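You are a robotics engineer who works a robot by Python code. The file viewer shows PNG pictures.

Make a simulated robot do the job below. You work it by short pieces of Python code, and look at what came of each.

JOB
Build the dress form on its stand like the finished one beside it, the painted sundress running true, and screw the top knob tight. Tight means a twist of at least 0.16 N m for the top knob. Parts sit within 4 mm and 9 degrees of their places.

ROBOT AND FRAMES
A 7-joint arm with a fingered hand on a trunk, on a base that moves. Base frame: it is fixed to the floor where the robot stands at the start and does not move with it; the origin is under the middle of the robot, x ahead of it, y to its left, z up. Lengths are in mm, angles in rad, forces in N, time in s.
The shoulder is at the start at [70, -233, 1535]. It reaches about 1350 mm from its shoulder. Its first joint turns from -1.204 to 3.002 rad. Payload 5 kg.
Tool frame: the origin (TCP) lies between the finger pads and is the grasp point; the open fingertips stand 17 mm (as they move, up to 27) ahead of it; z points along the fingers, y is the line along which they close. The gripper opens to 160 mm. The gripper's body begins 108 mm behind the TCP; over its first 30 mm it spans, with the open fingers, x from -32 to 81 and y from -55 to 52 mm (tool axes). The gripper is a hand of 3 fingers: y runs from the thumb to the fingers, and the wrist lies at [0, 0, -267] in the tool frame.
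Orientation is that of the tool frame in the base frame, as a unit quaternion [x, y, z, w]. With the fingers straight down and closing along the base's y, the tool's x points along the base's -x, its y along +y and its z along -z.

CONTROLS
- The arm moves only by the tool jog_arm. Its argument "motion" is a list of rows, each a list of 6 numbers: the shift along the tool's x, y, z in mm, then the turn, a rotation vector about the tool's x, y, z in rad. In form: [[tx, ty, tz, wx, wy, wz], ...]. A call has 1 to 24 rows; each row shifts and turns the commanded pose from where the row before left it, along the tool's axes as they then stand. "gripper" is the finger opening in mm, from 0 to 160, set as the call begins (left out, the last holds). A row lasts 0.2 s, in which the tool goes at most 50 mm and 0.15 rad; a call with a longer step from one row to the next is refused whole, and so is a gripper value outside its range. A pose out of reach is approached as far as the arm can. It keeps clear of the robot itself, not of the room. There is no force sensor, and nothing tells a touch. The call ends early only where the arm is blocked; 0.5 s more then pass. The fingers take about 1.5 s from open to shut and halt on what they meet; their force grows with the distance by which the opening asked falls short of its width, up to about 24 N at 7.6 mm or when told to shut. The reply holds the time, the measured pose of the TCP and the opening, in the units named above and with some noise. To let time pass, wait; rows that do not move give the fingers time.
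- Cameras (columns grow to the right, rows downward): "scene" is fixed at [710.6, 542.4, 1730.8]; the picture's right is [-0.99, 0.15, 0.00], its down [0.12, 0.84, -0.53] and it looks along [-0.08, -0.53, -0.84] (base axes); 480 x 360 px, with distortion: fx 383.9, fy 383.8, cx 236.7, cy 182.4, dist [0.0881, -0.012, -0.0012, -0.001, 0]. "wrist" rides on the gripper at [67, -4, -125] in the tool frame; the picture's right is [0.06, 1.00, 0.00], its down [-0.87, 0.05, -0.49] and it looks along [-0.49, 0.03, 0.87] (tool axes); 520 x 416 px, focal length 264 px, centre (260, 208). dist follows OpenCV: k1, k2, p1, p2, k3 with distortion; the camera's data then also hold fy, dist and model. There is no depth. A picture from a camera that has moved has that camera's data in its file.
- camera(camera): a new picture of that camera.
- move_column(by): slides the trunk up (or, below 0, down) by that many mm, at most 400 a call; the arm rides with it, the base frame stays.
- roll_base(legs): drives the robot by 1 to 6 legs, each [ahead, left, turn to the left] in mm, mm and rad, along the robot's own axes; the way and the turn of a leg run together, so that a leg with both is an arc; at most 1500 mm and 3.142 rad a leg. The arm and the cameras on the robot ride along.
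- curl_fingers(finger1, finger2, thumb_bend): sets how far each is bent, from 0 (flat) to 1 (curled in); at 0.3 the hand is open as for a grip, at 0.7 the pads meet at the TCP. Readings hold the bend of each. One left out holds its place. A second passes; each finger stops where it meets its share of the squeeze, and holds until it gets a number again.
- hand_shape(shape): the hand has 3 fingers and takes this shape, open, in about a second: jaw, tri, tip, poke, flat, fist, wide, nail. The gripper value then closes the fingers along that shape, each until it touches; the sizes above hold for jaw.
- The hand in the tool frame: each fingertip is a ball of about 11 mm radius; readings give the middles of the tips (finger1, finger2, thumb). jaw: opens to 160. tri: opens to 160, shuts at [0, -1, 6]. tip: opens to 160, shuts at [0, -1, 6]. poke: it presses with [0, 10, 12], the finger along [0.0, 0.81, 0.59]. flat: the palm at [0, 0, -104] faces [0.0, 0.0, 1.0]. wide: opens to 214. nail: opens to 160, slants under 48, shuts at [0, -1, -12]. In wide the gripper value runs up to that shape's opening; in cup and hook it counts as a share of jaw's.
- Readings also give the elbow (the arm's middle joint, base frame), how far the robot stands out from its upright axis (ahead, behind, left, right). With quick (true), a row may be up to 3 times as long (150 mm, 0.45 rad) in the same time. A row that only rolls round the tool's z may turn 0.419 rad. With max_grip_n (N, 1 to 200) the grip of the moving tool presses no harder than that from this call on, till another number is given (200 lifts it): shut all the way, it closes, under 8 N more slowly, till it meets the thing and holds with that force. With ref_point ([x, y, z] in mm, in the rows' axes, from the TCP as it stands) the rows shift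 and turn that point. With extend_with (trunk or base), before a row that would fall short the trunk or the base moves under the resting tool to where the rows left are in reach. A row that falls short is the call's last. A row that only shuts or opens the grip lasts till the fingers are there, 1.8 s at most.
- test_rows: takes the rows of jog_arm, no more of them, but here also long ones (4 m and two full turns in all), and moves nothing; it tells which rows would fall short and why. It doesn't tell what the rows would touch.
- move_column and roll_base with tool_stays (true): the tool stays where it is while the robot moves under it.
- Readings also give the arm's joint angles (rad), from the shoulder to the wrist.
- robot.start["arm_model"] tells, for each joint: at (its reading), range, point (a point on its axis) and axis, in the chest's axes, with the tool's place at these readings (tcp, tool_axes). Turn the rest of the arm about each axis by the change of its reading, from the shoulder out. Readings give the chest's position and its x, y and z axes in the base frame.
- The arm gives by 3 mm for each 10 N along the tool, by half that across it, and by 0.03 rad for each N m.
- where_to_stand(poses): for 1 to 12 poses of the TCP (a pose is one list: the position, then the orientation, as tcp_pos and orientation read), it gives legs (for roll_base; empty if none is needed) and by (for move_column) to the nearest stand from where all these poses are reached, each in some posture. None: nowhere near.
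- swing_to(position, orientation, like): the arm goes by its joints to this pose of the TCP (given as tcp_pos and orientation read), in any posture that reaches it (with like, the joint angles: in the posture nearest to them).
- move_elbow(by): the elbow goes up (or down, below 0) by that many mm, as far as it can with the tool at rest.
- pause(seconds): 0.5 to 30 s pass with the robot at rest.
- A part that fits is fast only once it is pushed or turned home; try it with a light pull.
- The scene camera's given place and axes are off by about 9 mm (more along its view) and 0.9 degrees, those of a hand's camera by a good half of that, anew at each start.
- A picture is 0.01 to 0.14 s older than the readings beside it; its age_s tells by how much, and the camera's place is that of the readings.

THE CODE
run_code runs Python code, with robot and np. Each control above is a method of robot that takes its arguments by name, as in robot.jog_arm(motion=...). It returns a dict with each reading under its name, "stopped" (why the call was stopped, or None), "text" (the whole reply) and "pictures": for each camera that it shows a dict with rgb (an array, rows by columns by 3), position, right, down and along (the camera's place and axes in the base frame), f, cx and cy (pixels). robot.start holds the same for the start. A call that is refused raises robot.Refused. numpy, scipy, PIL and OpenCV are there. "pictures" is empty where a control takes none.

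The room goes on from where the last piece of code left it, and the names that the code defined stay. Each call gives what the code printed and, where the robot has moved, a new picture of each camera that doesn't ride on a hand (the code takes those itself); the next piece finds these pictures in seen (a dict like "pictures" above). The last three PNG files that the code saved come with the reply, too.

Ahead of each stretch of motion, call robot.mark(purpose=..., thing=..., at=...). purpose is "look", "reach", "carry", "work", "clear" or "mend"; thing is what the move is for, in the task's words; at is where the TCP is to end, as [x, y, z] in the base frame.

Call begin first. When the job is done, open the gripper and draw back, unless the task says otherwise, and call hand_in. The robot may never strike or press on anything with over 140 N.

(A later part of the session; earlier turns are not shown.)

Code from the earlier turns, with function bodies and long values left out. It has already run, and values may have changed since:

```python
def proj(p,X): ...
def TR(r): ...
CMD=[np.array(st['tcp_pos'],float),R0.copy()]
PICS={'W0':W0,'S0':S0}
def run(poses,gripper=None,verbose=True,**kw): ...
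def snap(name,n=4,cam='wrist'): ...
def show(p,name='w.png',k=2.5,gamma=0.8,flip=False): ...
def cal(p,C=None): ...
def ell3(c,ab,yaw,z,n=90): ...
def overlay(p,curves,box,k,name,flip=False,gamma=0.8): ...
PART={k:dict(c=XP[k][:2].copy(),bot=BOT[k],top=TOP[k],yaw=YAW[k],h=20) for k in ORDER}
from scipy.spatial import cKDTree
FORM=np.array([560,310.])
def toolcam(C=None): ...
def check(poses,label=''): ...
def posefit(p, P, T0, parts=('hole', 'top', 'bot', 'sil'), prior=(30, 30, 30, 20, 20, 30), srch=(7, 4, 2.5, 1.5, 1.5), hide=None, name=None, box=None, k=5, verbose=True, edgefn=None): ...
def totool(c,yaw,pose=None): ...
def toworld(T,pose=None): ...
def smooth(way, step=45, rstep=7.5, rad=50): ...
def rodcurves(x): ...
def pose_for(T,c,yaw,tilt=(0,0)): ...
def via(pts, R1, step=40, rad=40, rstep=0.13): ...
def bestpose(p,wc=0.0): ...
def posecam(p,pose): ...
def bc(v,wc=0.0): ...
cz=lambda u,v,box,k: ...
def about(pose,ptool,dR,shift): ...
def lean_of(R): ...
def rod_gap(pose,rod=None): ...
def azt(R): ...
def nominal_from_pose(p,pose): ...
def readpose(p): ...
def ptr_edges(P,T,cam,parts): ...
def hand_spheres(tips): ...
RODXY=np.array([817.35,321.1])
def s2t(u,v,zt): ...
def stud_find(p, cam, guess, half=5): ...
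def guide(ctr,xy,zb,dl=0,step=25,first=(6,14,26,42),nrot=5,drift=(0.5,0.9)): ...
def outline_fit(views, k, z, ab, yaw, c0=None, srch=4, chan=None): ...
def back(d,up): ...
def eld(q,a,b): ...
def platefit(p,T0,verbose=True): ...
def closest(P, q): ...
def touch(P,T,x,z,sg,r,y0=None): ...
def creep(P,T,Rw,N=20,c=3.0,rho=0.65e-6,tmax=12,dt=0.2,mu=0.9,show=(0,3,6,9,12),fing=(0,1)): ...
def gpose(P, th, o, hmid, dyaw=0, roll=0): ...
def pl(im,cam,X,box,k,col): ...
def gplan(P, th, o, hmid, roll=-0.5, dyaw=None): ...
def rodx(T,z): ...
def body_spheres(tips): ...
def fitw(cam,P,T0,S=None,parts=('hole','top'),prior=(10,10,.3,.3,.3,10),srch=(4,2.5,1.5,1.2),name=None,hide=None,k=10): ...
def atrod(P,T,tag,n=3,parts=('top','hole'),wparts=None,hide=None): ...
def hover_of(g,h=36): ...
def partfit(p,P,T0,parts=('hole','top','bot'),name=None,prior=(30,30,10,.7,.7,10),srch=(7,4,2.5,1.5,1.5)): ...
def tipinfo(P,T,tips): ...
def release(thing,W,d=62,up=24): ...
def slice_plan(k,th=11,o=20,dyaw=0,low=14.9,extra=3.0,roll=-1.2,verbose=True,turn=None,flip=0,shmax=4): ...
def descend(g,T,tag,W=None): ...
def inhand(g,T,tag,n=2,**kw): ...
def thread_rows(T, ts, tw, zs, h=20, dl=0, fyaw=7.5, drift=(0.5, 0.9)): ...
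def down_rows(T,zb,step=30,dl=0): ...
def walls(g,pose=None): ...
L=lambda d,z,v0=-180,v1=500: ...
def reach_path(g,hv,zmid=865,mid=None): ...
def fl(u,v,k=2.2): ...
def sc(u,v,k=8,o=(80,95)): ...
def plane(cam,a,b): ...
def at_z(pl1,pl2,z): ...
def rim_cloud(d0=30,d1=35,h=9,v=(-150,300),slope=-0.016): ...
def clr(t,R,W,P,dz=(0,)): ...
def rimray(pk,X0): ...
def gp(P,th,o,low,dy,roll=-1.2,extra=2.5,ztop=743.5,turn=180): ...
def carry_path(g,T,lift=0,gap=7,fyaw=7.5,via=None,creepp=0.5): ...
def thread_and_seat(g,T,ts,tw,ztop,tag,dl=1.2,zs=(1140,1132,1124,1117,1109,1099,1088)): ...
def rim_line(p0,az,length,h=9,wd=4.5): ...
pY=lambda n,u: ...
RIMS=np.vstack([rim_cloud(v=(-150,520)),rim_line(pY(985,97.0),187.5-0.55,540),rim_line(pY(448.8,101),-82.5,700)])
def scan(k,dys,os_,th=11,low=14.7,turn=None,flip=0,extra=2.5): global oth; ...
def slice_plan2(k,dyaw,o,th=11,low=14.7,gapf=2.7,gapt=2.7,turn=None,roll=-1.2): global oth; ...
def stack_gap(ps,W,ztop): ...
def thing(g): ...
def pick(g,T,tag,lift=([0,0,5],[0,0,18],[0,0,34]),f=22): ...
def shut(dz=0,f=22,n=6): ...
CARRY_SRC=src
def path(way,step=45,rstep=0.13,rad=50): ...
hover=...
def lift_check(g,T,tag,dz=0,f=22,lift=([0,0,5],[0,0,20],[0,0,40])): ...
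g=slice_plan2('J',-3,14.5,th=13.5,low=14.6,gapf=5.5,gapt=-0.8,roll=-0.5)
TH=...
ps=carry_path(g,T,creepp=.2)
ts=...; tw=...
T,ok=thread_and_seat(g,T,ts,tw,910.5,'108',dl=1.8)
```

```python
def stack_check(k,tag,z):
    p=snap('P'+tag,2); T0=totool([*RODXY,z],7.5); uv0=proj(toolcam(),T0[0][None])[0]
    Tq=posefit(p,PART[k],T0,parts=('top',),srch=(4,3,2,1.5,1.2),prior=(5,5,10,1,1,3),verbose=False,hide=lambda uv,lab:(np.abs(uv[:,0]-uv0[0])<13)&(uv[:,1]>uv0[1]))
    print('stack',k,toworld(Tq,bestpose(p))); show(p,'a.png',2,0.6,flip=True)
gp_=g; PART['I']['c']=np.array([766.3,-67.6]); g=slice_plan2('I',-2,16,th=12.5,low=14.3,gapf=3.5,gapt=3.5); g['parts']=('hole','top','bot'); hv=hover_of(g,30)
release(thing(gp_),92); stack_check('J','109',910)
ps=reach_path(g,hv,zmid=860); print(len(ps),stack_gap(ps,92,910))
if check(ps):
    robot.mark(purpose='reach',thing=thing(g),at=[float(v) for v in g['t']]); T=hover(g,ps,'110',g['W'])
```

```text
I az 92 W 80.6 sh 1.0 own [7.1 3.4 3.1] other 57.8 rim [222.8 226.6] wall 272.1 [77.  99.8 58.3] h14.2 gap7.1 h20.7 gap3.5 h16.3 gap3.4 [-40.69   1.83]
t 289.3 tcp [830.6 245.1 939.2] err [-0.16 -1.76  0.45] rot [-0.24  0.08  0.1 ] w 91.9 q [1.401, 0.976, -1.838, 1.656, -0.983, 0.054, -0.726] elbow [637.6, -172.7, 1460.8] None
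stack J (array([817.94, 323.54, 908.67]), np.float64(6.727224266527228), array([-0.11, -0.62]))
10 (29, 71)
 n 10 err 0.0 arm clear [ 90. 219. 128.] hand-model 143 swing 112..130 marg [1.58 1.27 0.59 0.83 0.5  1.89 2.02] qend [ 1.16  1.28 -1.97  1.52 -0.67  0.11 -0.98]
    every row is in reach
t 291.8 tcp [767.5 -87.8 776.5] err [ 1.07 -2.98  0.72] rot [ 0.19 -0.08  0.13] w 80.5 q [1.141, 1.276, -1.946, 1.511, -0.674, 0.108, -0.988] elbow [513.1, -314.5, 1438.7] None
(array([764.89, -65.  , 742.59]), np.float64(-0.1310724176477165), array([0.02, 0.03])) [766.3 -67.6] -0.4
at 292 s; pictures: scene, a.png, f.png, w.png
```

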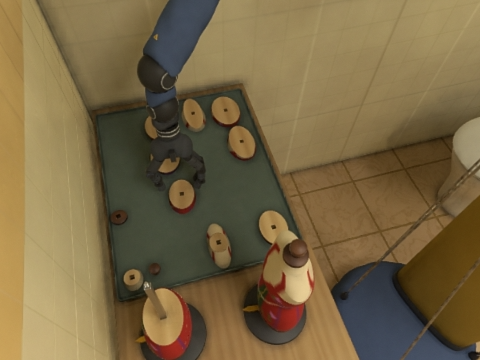

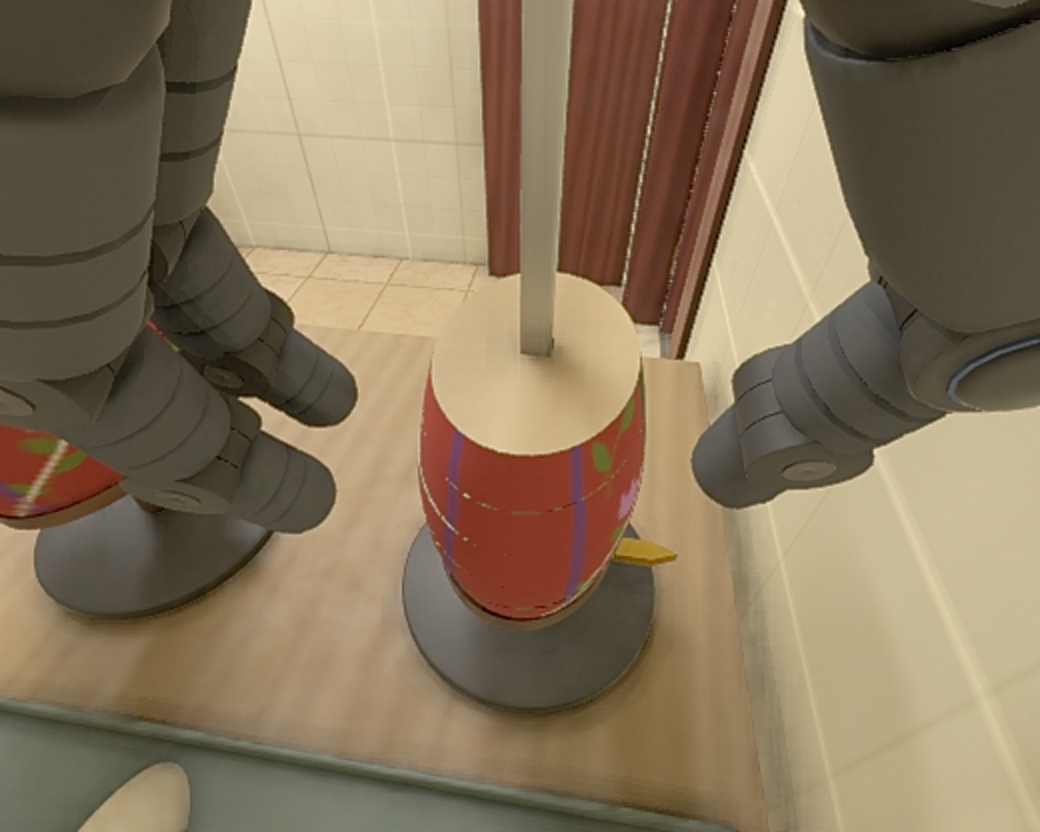

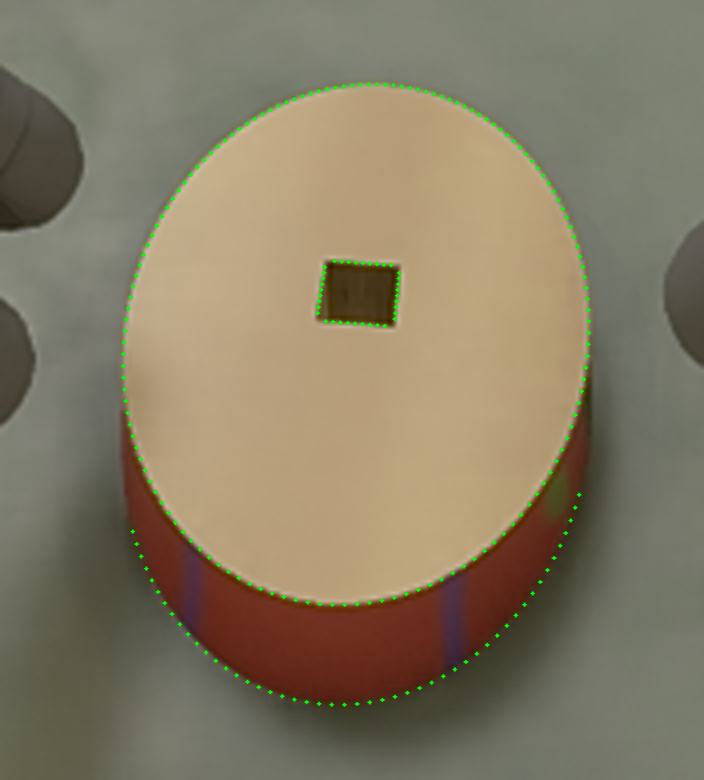

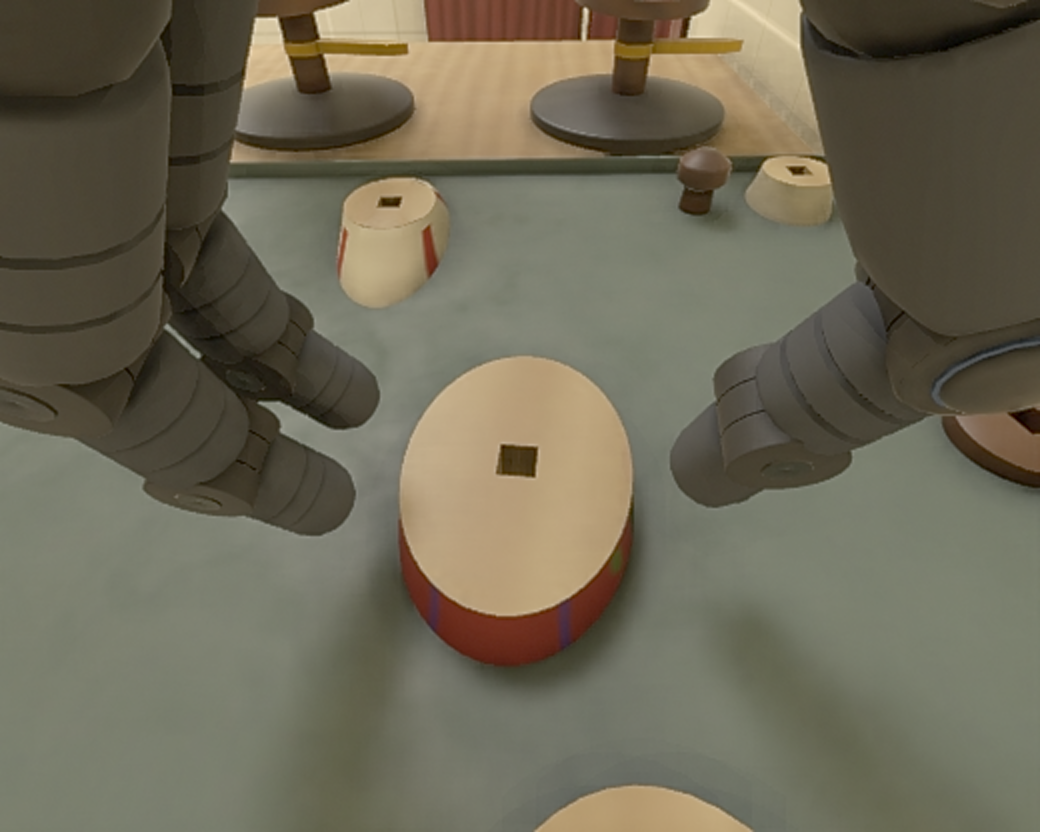

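```python
def gaps(P,T,tips): return np.array([closest(P,T[1].T@(np.array(tp)-T[0]))[1]-r for tp,r in zip(tips,(11,11,12))])
def pick_and_carry(g,T,tag,via=None,creepp=.5,lift=22):
    T=descend(g,T,tag+'a'); d=CMD[1]@(T[0]-g['T'][0]); print(d)
    if abs(d[2])>2 or np.abs(d[:2]).max()>4: return T,None,None
    r=shut(d[2] if abs(d[2])>.7 else 0,22,6); T=inhand(g,T,tag+'b',srch=(8,5,3,2,1.5,1.5))
    if gaps(g['P'],T,r['fingertips']).max()>-1.8 or np.linalg.norm(T[0]-g['T'][0])>5: print('CHECK GRIP'); return T,None,None
    ps=carry_path(g,T,lift=lift,via=via,creepp=creepp)
    if not check(ps): return T,None,None
    robot.mark(purpose='carry',thing=thing(g),at=[float(v) for v in ps[-1][0]])
    r=run(ps); T,ts,tw=atrod(g['P'],T,tag+'c',n=2,wparts=g['parts']); print(rodx(T,-104),tipinfo(g['P'],T,r['fingertips'])); return T,ts,tw
T,ts,tw=pick_and_carry(g,(T[0]-CMD[1].T@np.array([0,0,.4]),T[1]),'111')
```

```text
t 293.1 tcp [764.  -85.2 745.6] err [-1.1  -2.98  0.63] rot [ 0.02  0.24 -0.1 ] w 80.5 q [1.122, 1.236, -1.986, 1.468, -0.62, 0.122, -0.977] elbow [526.6, -296.5, 1427.6] None
dT [-0.24 -1.67  0.33] [ 0.21 -0.01 -0.41] h15.1 gap8.8 h20.9 gap4.1 h17.3 gap2.6
[ 1.65  0.36 -0.3 ]
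t 295.2 tcp [764.  -85.7 745.7] err [-1.1  -3.48  0.73] rot [-0.07  0.32 -0.17] w 64.7 q [1.124, 1.236, -1.986, 1.466, -0.621, 0.124, -0.977] elbow [525.3, -299.2, 1424.9] None
[[14.9, 40.6, 5.5], [-15.0, 43.9, 6.2], [0.2, -44.9, 4.5]]
T [-17.5   -0.55   6.59] turn [ 0.58 -0.11  0.86] h15.2 gap-2.2 h21.0 gap-3.7 h17.0 gap-3.3
carry n 16 rod gap 66.0 model gap 127.0 hand-wall 68 end [100.4  13. ]
 n 16 err 0.0 arm clear [ 81. 302. 266.] hand-model 154 swing 103..132 marg [1.3  1.27 0.58 0.65 0.15 1.84 2.02] qend [ 1.63  0.94 -1.73  1.79 -1.28  0.15 -0.51]
    every row is in reach
t 299.6 tcp [ 822.5  300.6 1146.3] err [ 2.11 -1.87 -0.25] rot [ 0.04 -0.04 -0.18] w 64.0 q [1.627, 0.941, -1.751, 1.791, -1.248, 0.131, -0.503] elbow [651.7, -154.4, 1566.1] None
T [-18.01  -0.93   7.41] | cmd (array([ 817.64,  321.5 , 1143.33]), np.float64(7.232558977172728), array([ 0.11, -0.64])) | read [ 819.31  320.62 1142.7 ] 7.1 [ 0.1  -0.67]
scene [ 820.43  318.03 1142.75] yaw 7.5 160 0.06 off rod: scene [ 3.08 -3.07] read [ 1.96 -0.48]
[-42.24   2.17] h15.1 gap-2.9 h21.8 gap-3.3 h17.8 gap-3.3
at 300 s; pictures: scene, f.png, s.png
```

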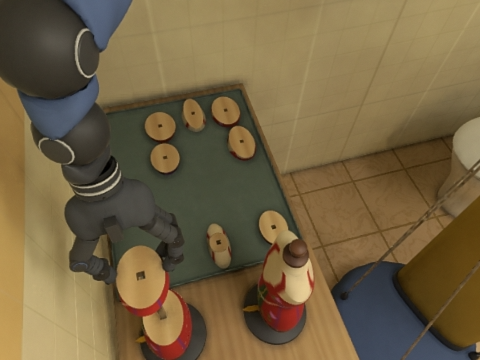

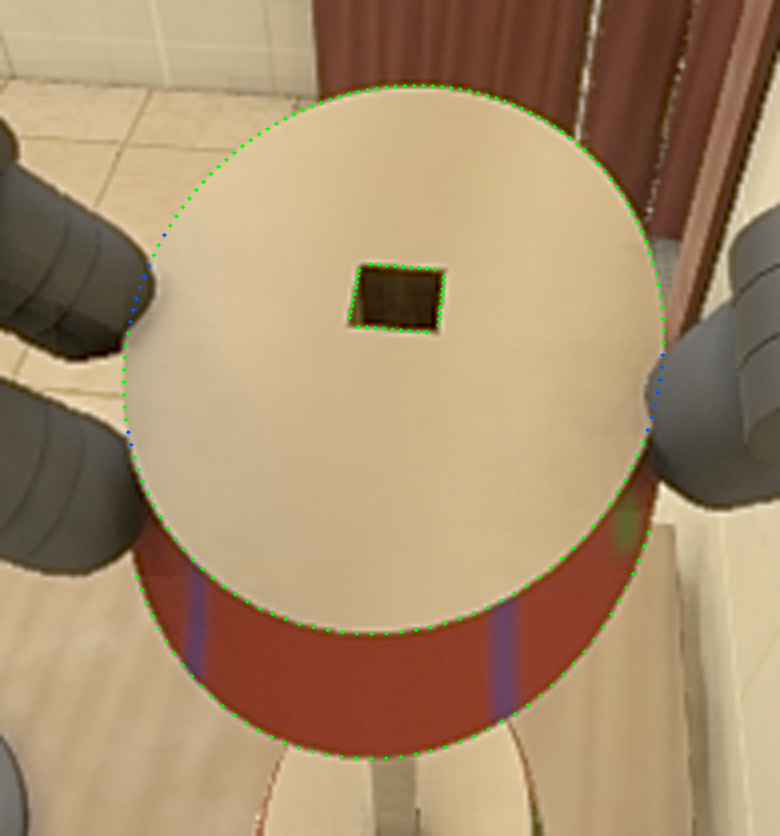

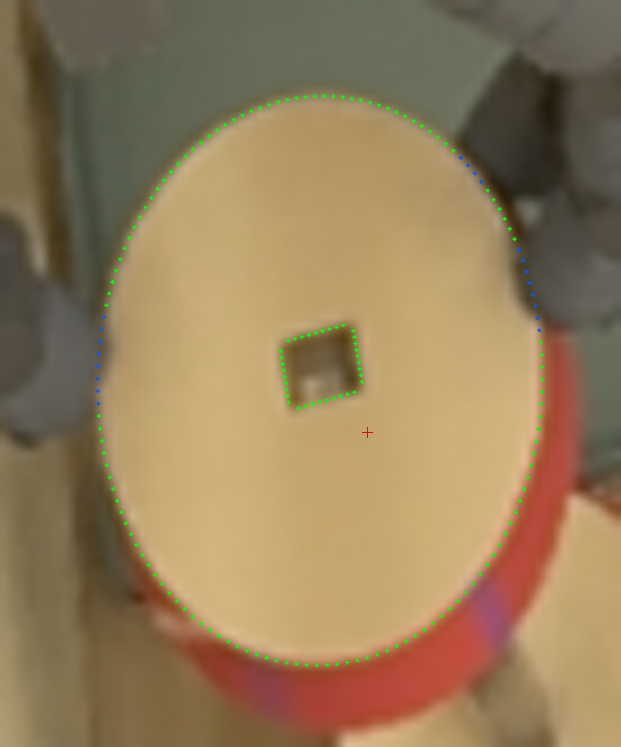

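```python
r=run(thread_rows(T,ts,tw+[0,-.8,0],(1141,1135,1129,1126))); T,ts,tw=atrod(g['P'],T,'112',n=2,parts=('top',),wparts=('top','bot'))
```

```text
t 300.8 tcp [ 818.1  303.3 1131.6] err [ 0.15 -1.4   1.54] rot [-0.01  0.46 -0.06] w 64.0 q [1.609, 0.927, -1.758, 1.782, -1.244, 0.119, -0.51] elbow [653.3, -145.2, 1556.9] None
T [-18.02  -1.02   7.43] | cmd (array([ 815.21,  323.71, 1126.6 ]), np.float64(7.367667863251269), array([0.23, 0.06])) | read [ 816.4   323.28 1127.28] 7.3 [0.46 0.1 ]
scene [ 817.05  321.21 1127.32] yaw 7.9 125 0.06 off rod: scene [-0.3   0.11] read [-0.95  2.18]
at 301 s; pictures: scene, f.png, s.png
```

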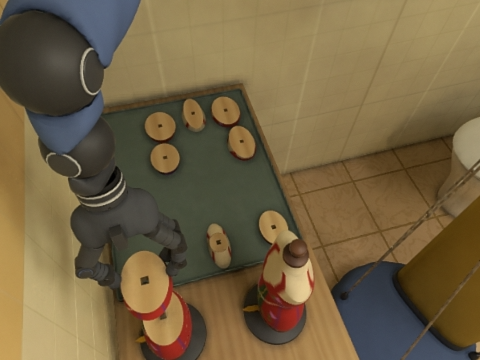

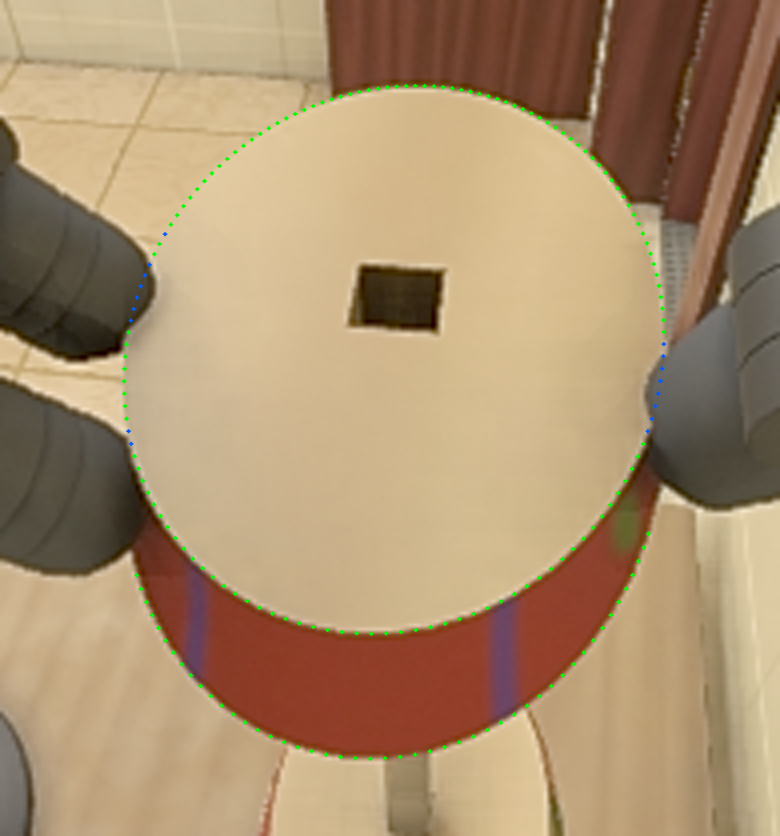

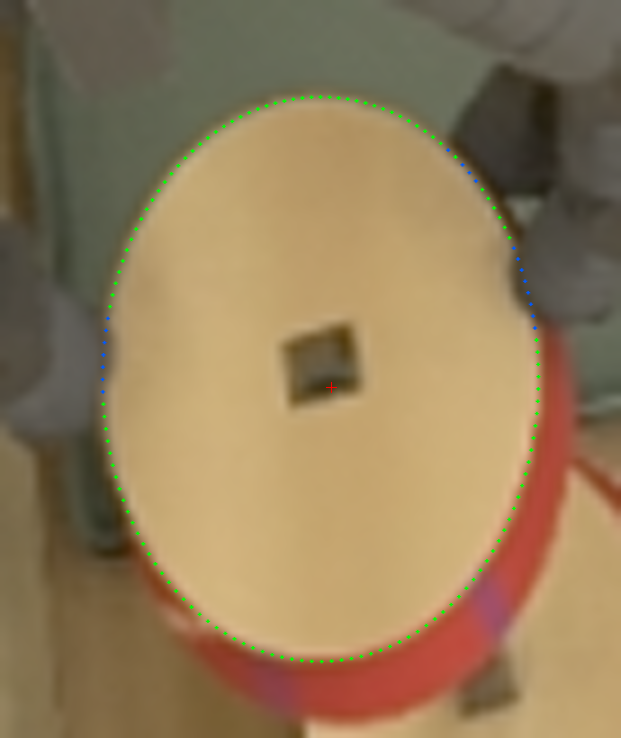

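```python
def thread_and_seat(g,T,ts,tw,ztop,tag,dl=1.2,zs=(1140,1132,1124,1117,1109,1099,1088)):
    r=run(thread_rows(T,ts,tw,zs)); g['parts']=tuple(x for x in g['parts'] if x!='hole'); T2=inhand(g,T,tag+'a',srch=(2.5,1.5,1.2))
    p=PICS['P'+tag+'a']; bp=bestpose(p); c=toworld(T2,bp)[0]; S=body_spheres(p['read']['fingertips']); S[:,:3]=S[:,:3]@bp[1].T+bp[0]
    print('on rod: read',c[:2]-RODXY,'scene',fitw(cal(snap('S'+tag+'a',2,'scene')),g['P'],(c,bp[1]@T2[1]),S,('top',))[0][:2]-RODXY)
    d=np.linalg.norm(T2[0]-T[0]); e=(TR(r)[0]-CMD[0])[2]
    if d>1.5 or e>3: print('NOT THREADED?',d,e); return T2,False
    ps=down_rows(T2,ztop+0.8,dl=dl)
    if not check(ps): return T2,False
    r=run(ps); T2=inhand(g,T2,tag+'b',srch=(2.5,1.5,1.2)); print('seat',toworld(T2,bestpose(PICS['P'+tag+'b']))); return T2,True
z_=np.r_[RODXY,tw[2]]; T,ok=thread_and_seat(g,T,z_+[-.4,.4,0],z_+[-.4,.4,0],930,'113',dl=1.8,zs=(1122,1115,1107,1098,1088))
scan('K',(-16,-8,0,8),(20,),low=14.5)
```

```text
t 302.6 tcp [ 819.5  302.4 1091.3] err [ 1.1  -1.93  0.52] rot [-0.18  0.18 -0.17] w 64.2 q [1.538, 0.923, -1.744, 1.763, -1.211, 0.066, -0.534] elbow [655.1, -141.6, 1534.0] None
T [-18.08  -1.13   7.54] turn [ 0.5  -0.36  1.24] h15.2 gap-2.7 h21.8 gap-3.1 h18.1 gap-3.4
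on rod: read [-0.32  1.34] scene [ 0.11 -0.15]
 n 8 err 0.0 arm clear [ 83. 192.  70.] hand-model 125 swing 106..109 marg [1.45 1.28 0.76 0.76 0.28 1.94 2.34] qend [ 1.35  0.88 -1.8   1.62 -0.99  0.   -0.66]
    every row is in reach
t 304.6 tcp [819.2 303.3 933.6] err [ 0.58 -1.32 -0.14] rot [-0.09  0.11 -0.21] w 63.8 q [1.34, 0.883, -1.78, 1.632, -1.009, -0.01, -0.653] elbow [654.9, -127.0, 1453.9] None
T [-17.86  -1.04   6.67] turn [ 1.76 -0.31 -0.7 ] h15.5 gap-2.4 h22.9 gap-3.7 h16.0 gap-4.1
seat (array([816.56, 321.64, 930.96]), np.float64(8.908992937574554), array([-1.33, -2.11]))
-16 20 az -68 W 85 own [7.1 2.5 4.6] other [ 82.5  72.4 177.1] rim [24.5 53.3  1. ] wall 391 r0.43
-8 20 az -76 W 85 own [8.2 2.5 5.3] other [ 75.7  69.  177.1] rim [31.1 60.8  1.1] wall 388 r0.37
0 20 az -84 W 86 own [9.4 2.5 6.1] other [ 69.6  66.9 176.8] rim [38.3 68.3  1.8] wall 387 r0.31
8 20 az -92 W 88 own [10.6  2.5  7. ] other [ 63.9  66.5 175.9] rim [46.2 75.8  3. ] wall 382 r0.37
at 305 s; pictures: scene, f.png
```

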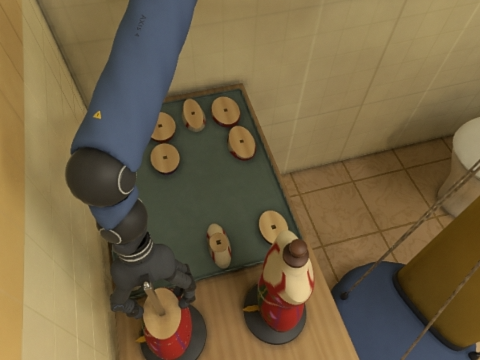

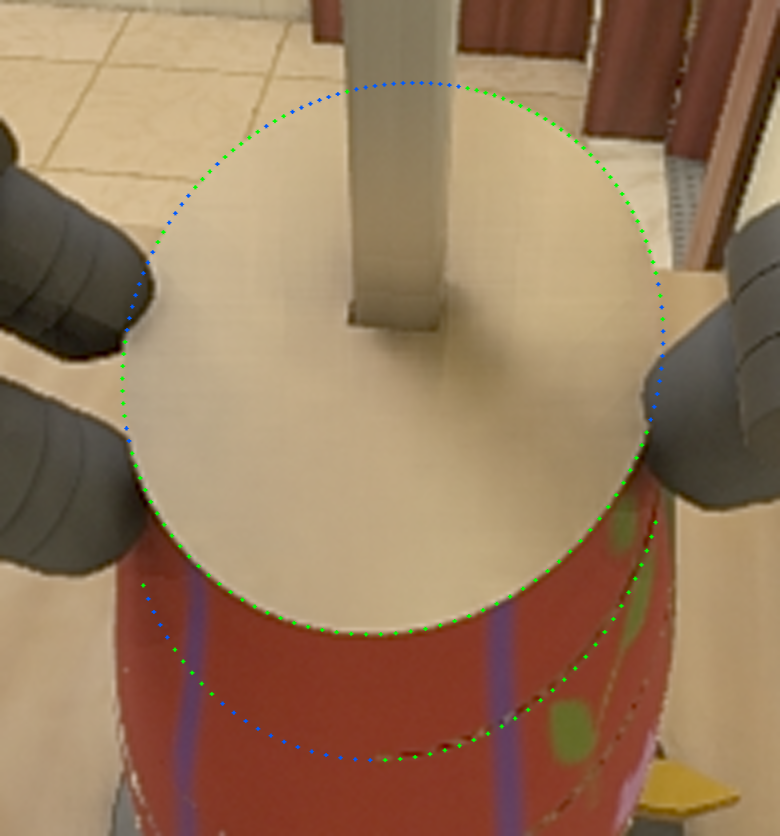

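```python
exec(CARRY_SRC.replace('[*RODXY,ZTIP+h+gap+1.5]','[RODXY[0]-1.4,RODXY[1]+1.6,ZTIP+h+gap+1.5]'))
_tr=thread_rows
def thread_rows(T,ts,tw,zs,**kw):
    m=ts[:2]*.7+(tw[:2]-[-.4,1.4])*.3; return _tr(T,np.r_[m,ts[2]],np.r_[m,tw[2]],zs,**kw)
gp_=g; g=slice_plan2('K',2,19,th=11.5,low=14.6,gapf=3.2,gapt=3.2); hv=hover_of(g,32); print(creep(g['P'],g['T'],g['R'],N=22,c=.4,rho=.5e-6,show=(0,6,12)))
release(thing(gp_),86); stack_check('I','114',930)
ps=reach_path(g,hv,zmid=880,mid=(690,70)); print(len(ps),stack_gap(ps,86,930)); ok=check(ps+[(g['t'],g['R'])])
def model_gap(ps,W):
    zz=[720,742,743,799,800,850,930,990,1050,1075,1090,1145]; ry=[82,82,16,16,68,74,52,63,70,60,24,16]; rx=[82,82,16,16,100,53,38,50,33,30,24,16]; pts=np.vstack([ell3(FORM,(np.interp(z,zz,ry),np.interp(z,zz,rx) if z>802 else np.interp(z,zz,ry)),7.5,z,60) for z in np.arange(720,1146,4.)]); tr=cKDTree(pts); m=1e9
    for t,R in ps:
        S=np.vstack([body_spheres([(15,W/2+11,6),(-15,W/2+11,6),(0,-W/2-12,5)]),[[68,-4,-130,20],[68,-4,-150,20]]]); m=min(m,(tr.query(S[:,:3]@R.T+t)[0]-S[:,3]).min())
    return round(m)
print('model gap',model_gap(ps+[(g['t'],g['R'])],86))
```

```text
K az -86 W 83.9 sh 2.1 own [10.   3.2  2.7] other 65.6 rim [41.2 71.2] wall 384.2 [ 66.4  65.1 173.6] h14.6 gap10.5 h20.6 gap3.2 h16.4 gap3.1 [-41.7    1.23]
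t0 x0.0 z0.0 pitch0.0 roll0.0 yaw0.0 r0.30 | t6 x-0.6 z-0.1 pitch0.9 roll0.2 yaw0.0 r0.30 | t12 x-1.2 z-0.3 pitch2.0 roll0.4 yaw0.0 r0.31
t 306.9 tcp [830.4 242.3 958.1] err [ 0.19 -1.41  0.36] rot [-0.01  0.03 -0.15] w 86.3 q [1.377, 0.974, -1.792, 1.655, -1.028, 0.031, -0.714] elbow [635.8, -169.8, 1473.1] None
stack I (array([816.95, 322.3 , 928.83]), np.float64(6.945559719041078), array([-0.15, -0.35]))
24 (24, 59)
 n 25 err 0.0 arm clear [ 93.  34. 131.] hand-model 50 swing 109..116 marg [1.6  1.34 0.77 0.41 0.21 1.26 0.09] qend [ 0.87  0.97 -1.79  1.98 -1.14 -0.75  2.85]
    every row is in reach
model gap 44
at 307 s; pictures: scene, a.png
```

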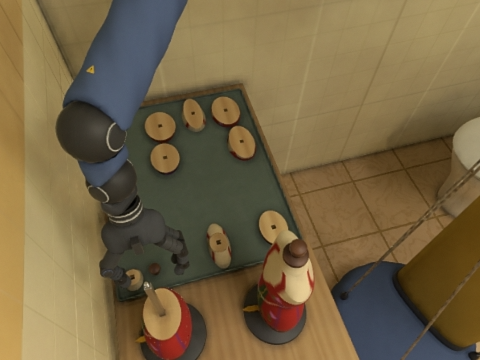

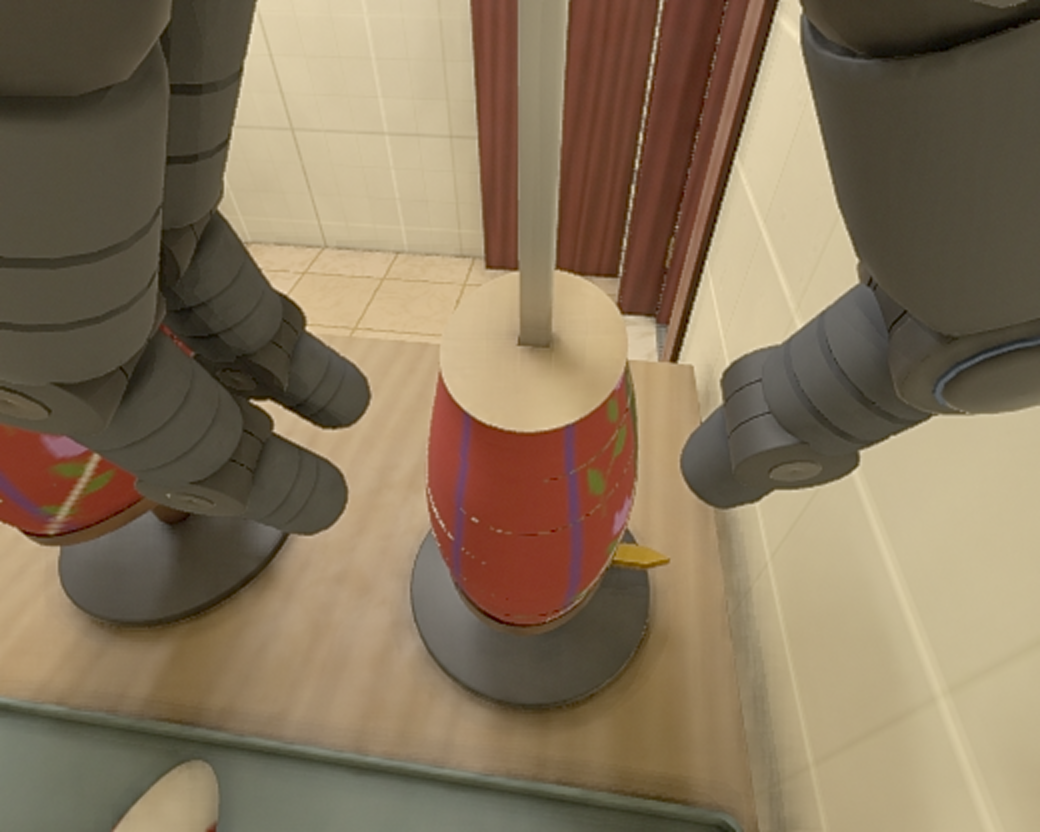

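```python
robot.mark(purpose='reach',thing=thing(g),at=[float(v) for v in g['t']]); T=hover(g,ps,'115',g['W'])
```

```text
t 312.3 tcp [514.1  98.7 779.4] err [-0.35 -2.68  1.53] rot [-0.34  0.25 -0.01] w 83.7 q [0.911, 0.988, -1.794, 2.037, -1.222, -0.73, 2.925] elbow [565.0, -203.7, 1329.4] None
(array([516.39,  82.68, 742.45]), np.float64(-172.39636098253743), array([-0.05,  0.5 ])) [515.09  81.24] -173.5
at 312 s; pictures: scene, f.png, w.png
```

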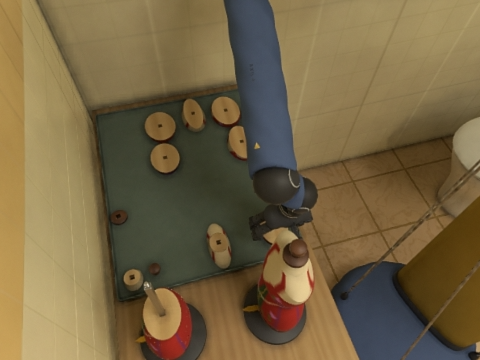

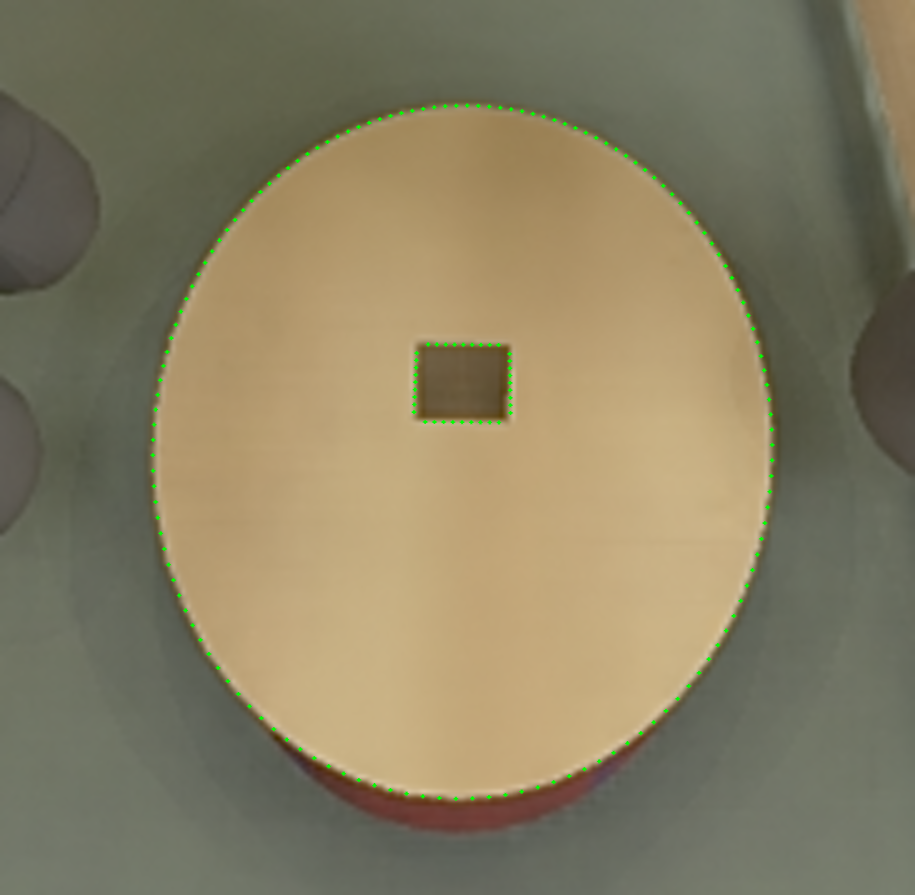

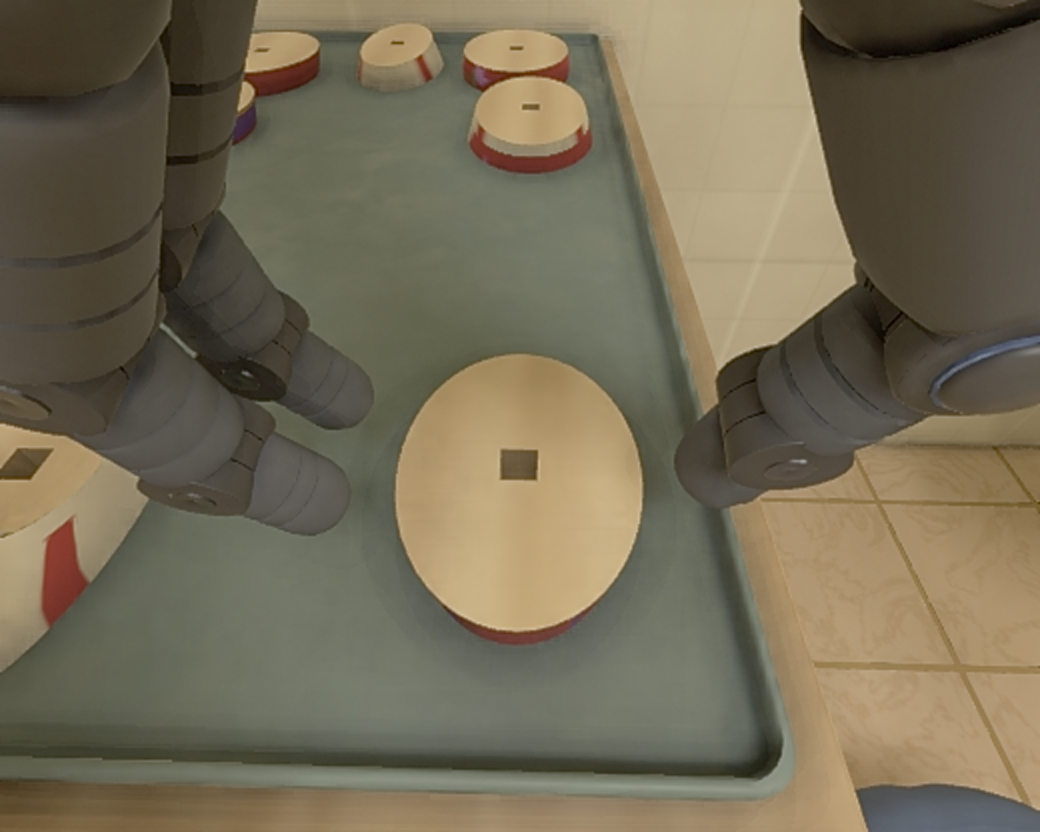

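```python
def pick_and_carry(g,T,tag,via=None,creepp=.5,lift=22,fyaw=7.5,f=22):
    T=descend(g,T,tag+'a'); d=CMD[1]@(T[0]-g['T'][0]); print(d)
    if abs(d[2])>2 or np.abs(d[:2]).max()>4: return T,None,None
    r=shut(d[2] if abs(d[2])>.7 else 0,f,6); T=inhand(g,T,tag+'b',srch=(8,5,3,2,1.5,1.5))
    if gaps(g['P'],T,r['fingertips']).max()>-1.8 or np.linalg.norm(T[0]-g['T'][0])>5: print('CHECK GRIP'); return T,None,None
    ps=carry_path(g,T,lift=lift,via=via,creepp=creepp,fyaw=fyaw); mg=model_gap(ps,g['w']); print('model',mg)
    if not check(ps) or mg<25: return T,None,None
    robot.mark(purpose='carry',thing=thing(g),at=[float(v) for v in ps[-1][0]])
    r=run(ps); T,ts,tw=atrod(g['P'],T,tag+'c',n=2,wparts=g['parts']); print(rodx(T,-104),tipinfo(g['P'],T,r['fingertips'])); return T,ts,tw
T,ts,tw=pick_and_carry(g,(T[0]-CMD[1].T@np.array([0,0,.3]),T[1]),'116',via=(690,90),lift=0)
```

```text
t 314.2 tcp [514.2 101.6 745.2] err [-1.17 -1.2   0.18] rot [-0.28  0.29  0.03] w 83.7 q [0.871, 0.965, -1.794, 1.972, -1.155, -0.747, 2.843] elbow [561.4, -196.7, 1312.7] None
dT [ 0.24 -0.62 -0.04] [-0.12 -0.28  0.09] h14.6 gap9.8 h20.2 gap3.3 h16.9 gap1.9
[-0.65  0.18 -0.02]
t 316.3 tcp [514.3 101.6 745.1] err [-1.07 -1.2   0.08] rot [-0.27  0.27 -0.13] w 65.8 q [0.871, 0.965, -1.794, 1.974, -1.154, -0.747, 2.843] elbow [561.4, -196.7, 1312.7] None
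[[14.7, 36.7, 6.5], [-15.2, 46.8, 5.3], [0.3, -46.6, 5.3]]
T [-20.06  -1.53   5.9 ] turn [-0.16  0.27  0.63] h12.9 gap-3.5 h20.3 gap-2.5 h15.7 gap-4.0
carry n 24 rod gap 62.0 model gap 94.0 hand-wall 74 end [96.1 12.3]
model 42
 n 24 err 0.0 arm clear [ 91.  31. 262.] hand-model 52 swing 98..116 marg [1.43 1.26 0.76 0.3  0.11 1.25 0.23] qend [ 1.52  0.95 -1.58  1.8  -1.34  0.06 -0.44]
    every row is in reach
t 321.8 tcp [ 817.2  300.7 1146.2] err [ 0.41 -0.77  0.65] rot [-0.52 -0.12 -0.12] w 65.7 q [1.595, 0.944, -1.71, 1.815, -1.269, 0.077, -0.415] elbow [651.5, -156.4, 1555.1] None
T [-20.61  -1.54   6.28] | cmd (array([ 815.93,  322.98, 1143.78]), np.float64(7.505193200863942), array([-0.19, -0.7 ])) | read [ 816.66  322.09 1143.56] 7.4 [-0.24 -0.41]
scene [ 817.39  320.06 1143.67] yaw 7.1 160 0.1 off rod: scene [ 0.04 -1.04] read [-0.69  0.99]
[-43.26   0.73] h14.1 gap-4.1 h20.8 gap-2.4 h15.8 gap-3.9
at 322 s; pictures: scene, f.png, s.png
```

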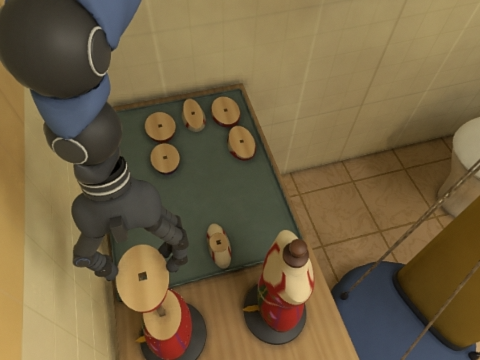

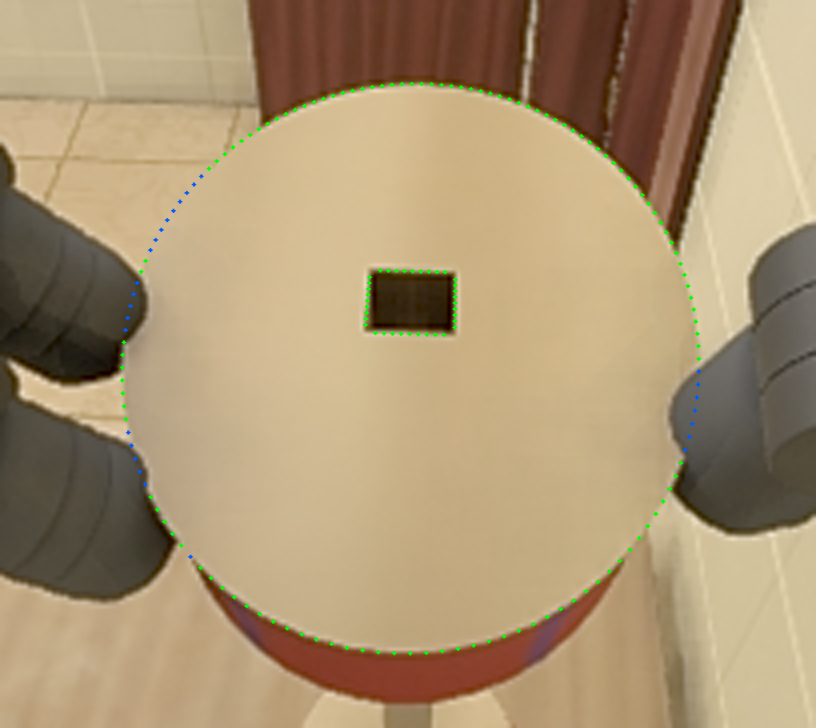

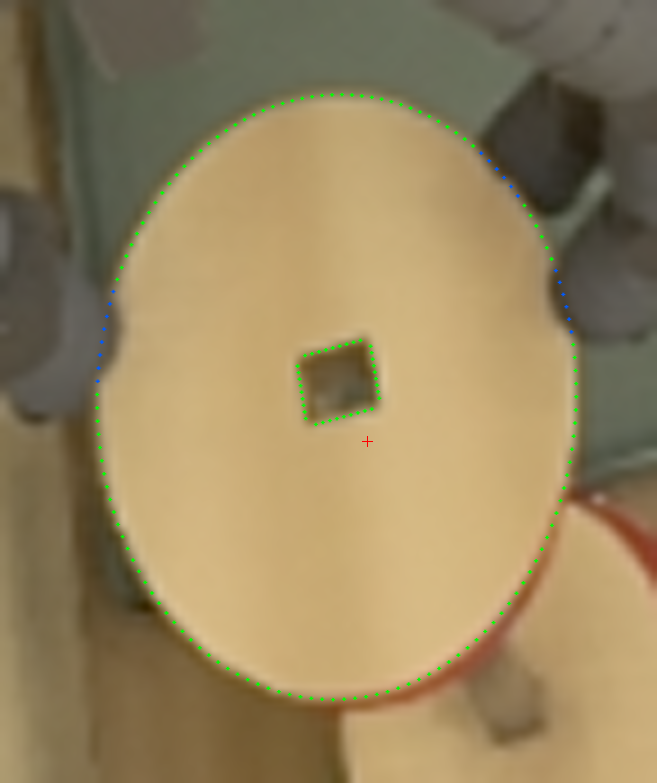

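```python
T,ok=thread_and_seat(g,T,ts,tw,949,'117',dl=1.5)
RIMS=np.vstack([RIMS,rim_line(pY(448.8,-574),7.5-0.55,520)]); RIM=cKDTree(RIMS)
s=cal(PICS['S117a']); overlay(s,[(RIMS[i:i+1],(255,0,0)) for i in range(0,len(RIMS),90)],(80,80,270,170),6,'s.png');
scan('E',(-6,0),(20,),low=14.5); scan('B',(-12,-6,0,6),(20,),low=14.5)
```

```text
t 323.5 tcp [ 817.6  300.3 1091.9] err [ 0.73 -2.07  1.65] rot [-0.24 -0.09 -0.09] w 65.6 q [1.527, 0.929, -1.726, 1.784, -1.222, 0.03, -0.442] elbow [656.5, -146.6, 1529.4] None
T [-20.55  -1.5    5.99] turn [ 0.08 -0.31  0.52] h14.1 gap-4.2 h20.6 gap-2.5 h15.7 gap-3.9
on rod: read [-0.23  1.71] scene [0.3  0.13]
 n 7 err 0.0 arm clear [ 90. 196.  83.] hand-model 125 swing 105..108 marg [1.46 1.29 0.79 0.74 0.27 1.97 2.45] qend [ 1.36  0.89 -1.78  1.66 -1.02 -0.03 -0.55]
    every row is in reach
t 325.2 tcp [816.9 300.7 950.6] err [-0.15 -1.98 -0.41] rot [-0.44 -0.01 -0.13] w 65.1 q [1.372, 0.897, -1.778, 1.677, -1.038, -0.035, -0.545] elbow [654.6, -133.2, 1458.8] None
T [-20.68  -1.59   6.09] turn [0.15 0.59 0.72] h13.6 gap-4.0 h20.6 gap-2.4 h15.4 gap-3.9
seat (array([816.5 , 322.43, 949.21]), np.float64(7.267464955841765), array([ 0.03, -0.77]))
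-6 20 az 103 W 95 own [8.2 2.5 5.3] other [33.  60.3 68.9] rim [203.7 233.5 115.6] wall 133 r0.38
0 20 az 97 W 96 own [9.  2.5 5.9] other [40.1 66.1 63.3] rim [210.3 237.8 116.5] wall 135 r0.36
-12 20 az 112 W 105 own [7.4 2.5 4.8] other [ 19.2  13.2 134.7] rim [ 62.8  91.8 109.2] wall 138 r0.41
-6 20 az 106 W 105 own [8.1 2.5 5.3] other [ 14.4  12.3 134.2] rim [ 68.7  98.4 102.2] wall 139 r0.38
0 20 az 100 W 106 own [8.9 2.5 5.8] other [ 10.2  12.1 133.5] rim [ 75.1 105.1  95.2] wall 140 r0.37
6 20 az 94 W 107 own [9.7 2.5 6.3] other [  6.7  12.6 132.4] rim [ 81.9 111.9  88.2] wall 141 r0.40
at 325 s; pictures: scene, f.png, s.png
```

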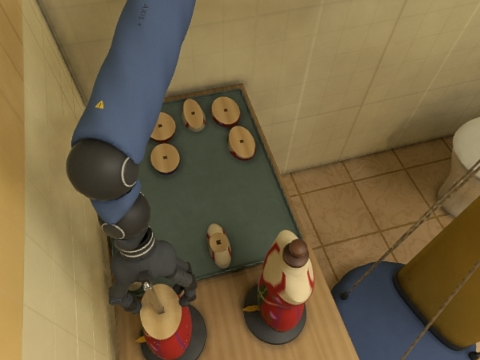

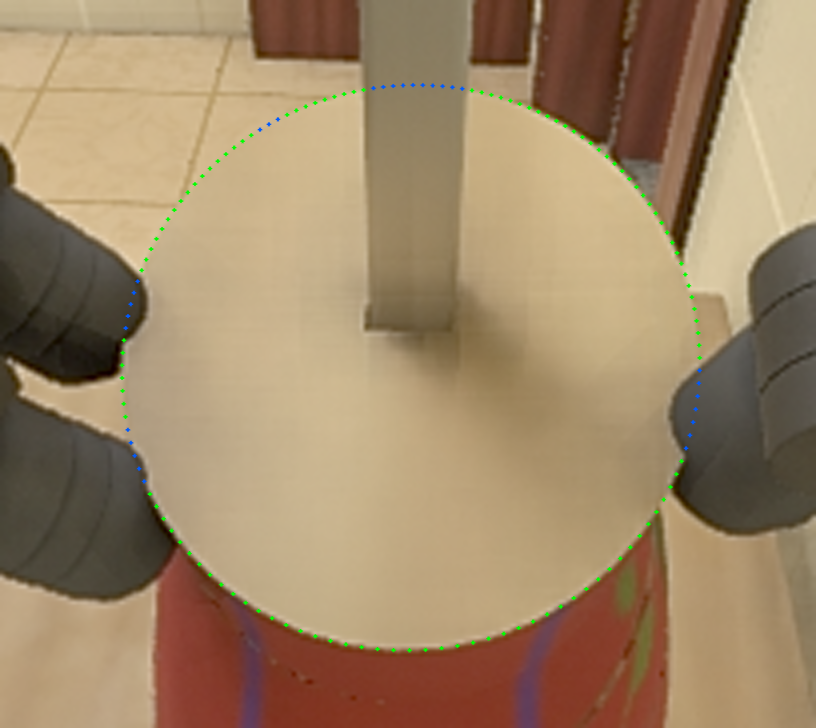

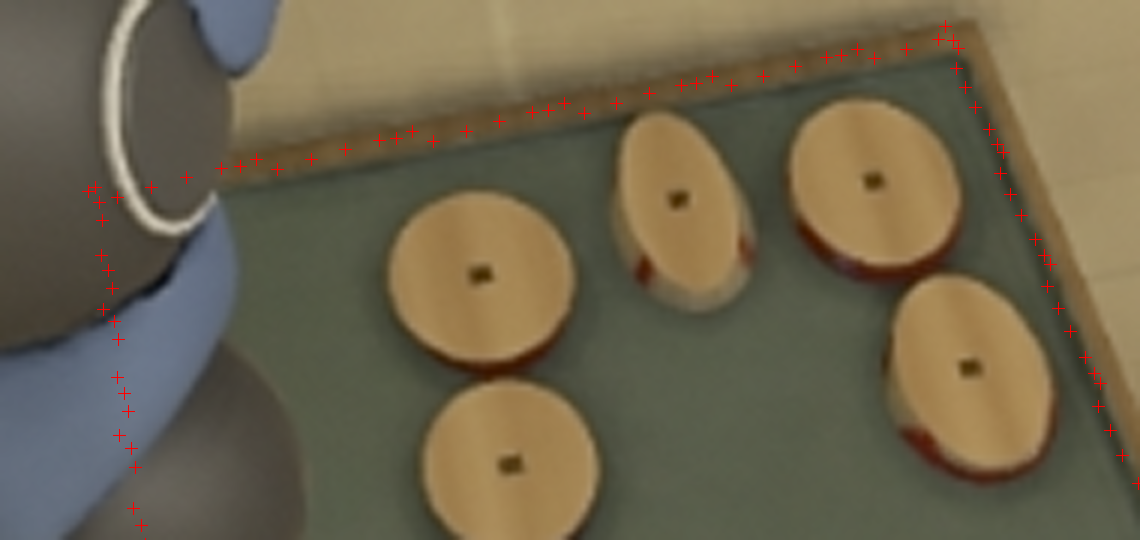

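```python
RIMS=np.vstack([rim_cloud(v=(-150,520)),rim_line(pY(985,97.0),187.5-0.55,540),rim_line(pY(448.8,101),-82.5,700),rim_line(pY(448.8,-561),7.5-0.55,520)]); RIM=cKDTree(RIMS)
gp_=g; g=slice_plan2('E',-2,19,th=11,low=14.4,gapf=3.5,gapt=3.5); hv=hover_of(g,32)
release(thing(gp_),g['W']); stack_check('K','118',949)
ps=reach_path(g,hv,zmid=870); print(len(ps),stack_gap(ps,g['W'],950))
if check(ps):
    robot.mark(purpose='reach',thing=thing(g),at=[float(v) for v in g['t']]); T=hover(g,ps,'119')
```

```text
E az 99 W 93.4 sh 1.9 own [9.4 3.5 2.7] other 39.2 rim [196.1 226.1] wall 258.3 [38.7 65.  64.8] h14.5 gap10.1 h20.2 gap3.5 h15.9 gap3.3 [-40.67   0.86]
t 327.8 tcp [822.6 237.4 974.9] err [-0.98 -3.63 -0.11] rot [-0.11 -0.   -0.06] w 94.2 q [1.395, 0.998, -1.766, 1.712, -1.066, -0.003, -0.606] elbow [629.0, -187.0, 1474.6] None
stack K (array([816.31, 321.81, 948.09]), np.float64(7.2378808869625555), array([ 0.08, -1.14]))
13 (33, 72)
 n 13 err 0.0 arm clear [ 97. 234. 151.] hand-model 140 swing 109..137 marg [1.58 1.24 0.61 0.81 0.41 1.69 1.69] qend [ 1.12  1.28 -1.96  1.22 -0.73  0.32 -1.31]
    every row is in reach
t 330.8 tcp [ 805.5 -233.7  777.5] err [-2.06 -3.4  -0.05] rot [-0.19  0.37  0.07] w 94.2 q [1.117, 1.279, -1.946, 1.225, -0.735, 0.309, -1.311] elbow [507.8, -315.3, 1442.4] None
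(array([ 807.77, -205.93,  742.51]), np.float64(6.641486047819573), array([-0.2 , -0.23])) [ 805.76 -210.26] 6.9
at 331 s; pictures: scene, a.png, f.png, w.png
```

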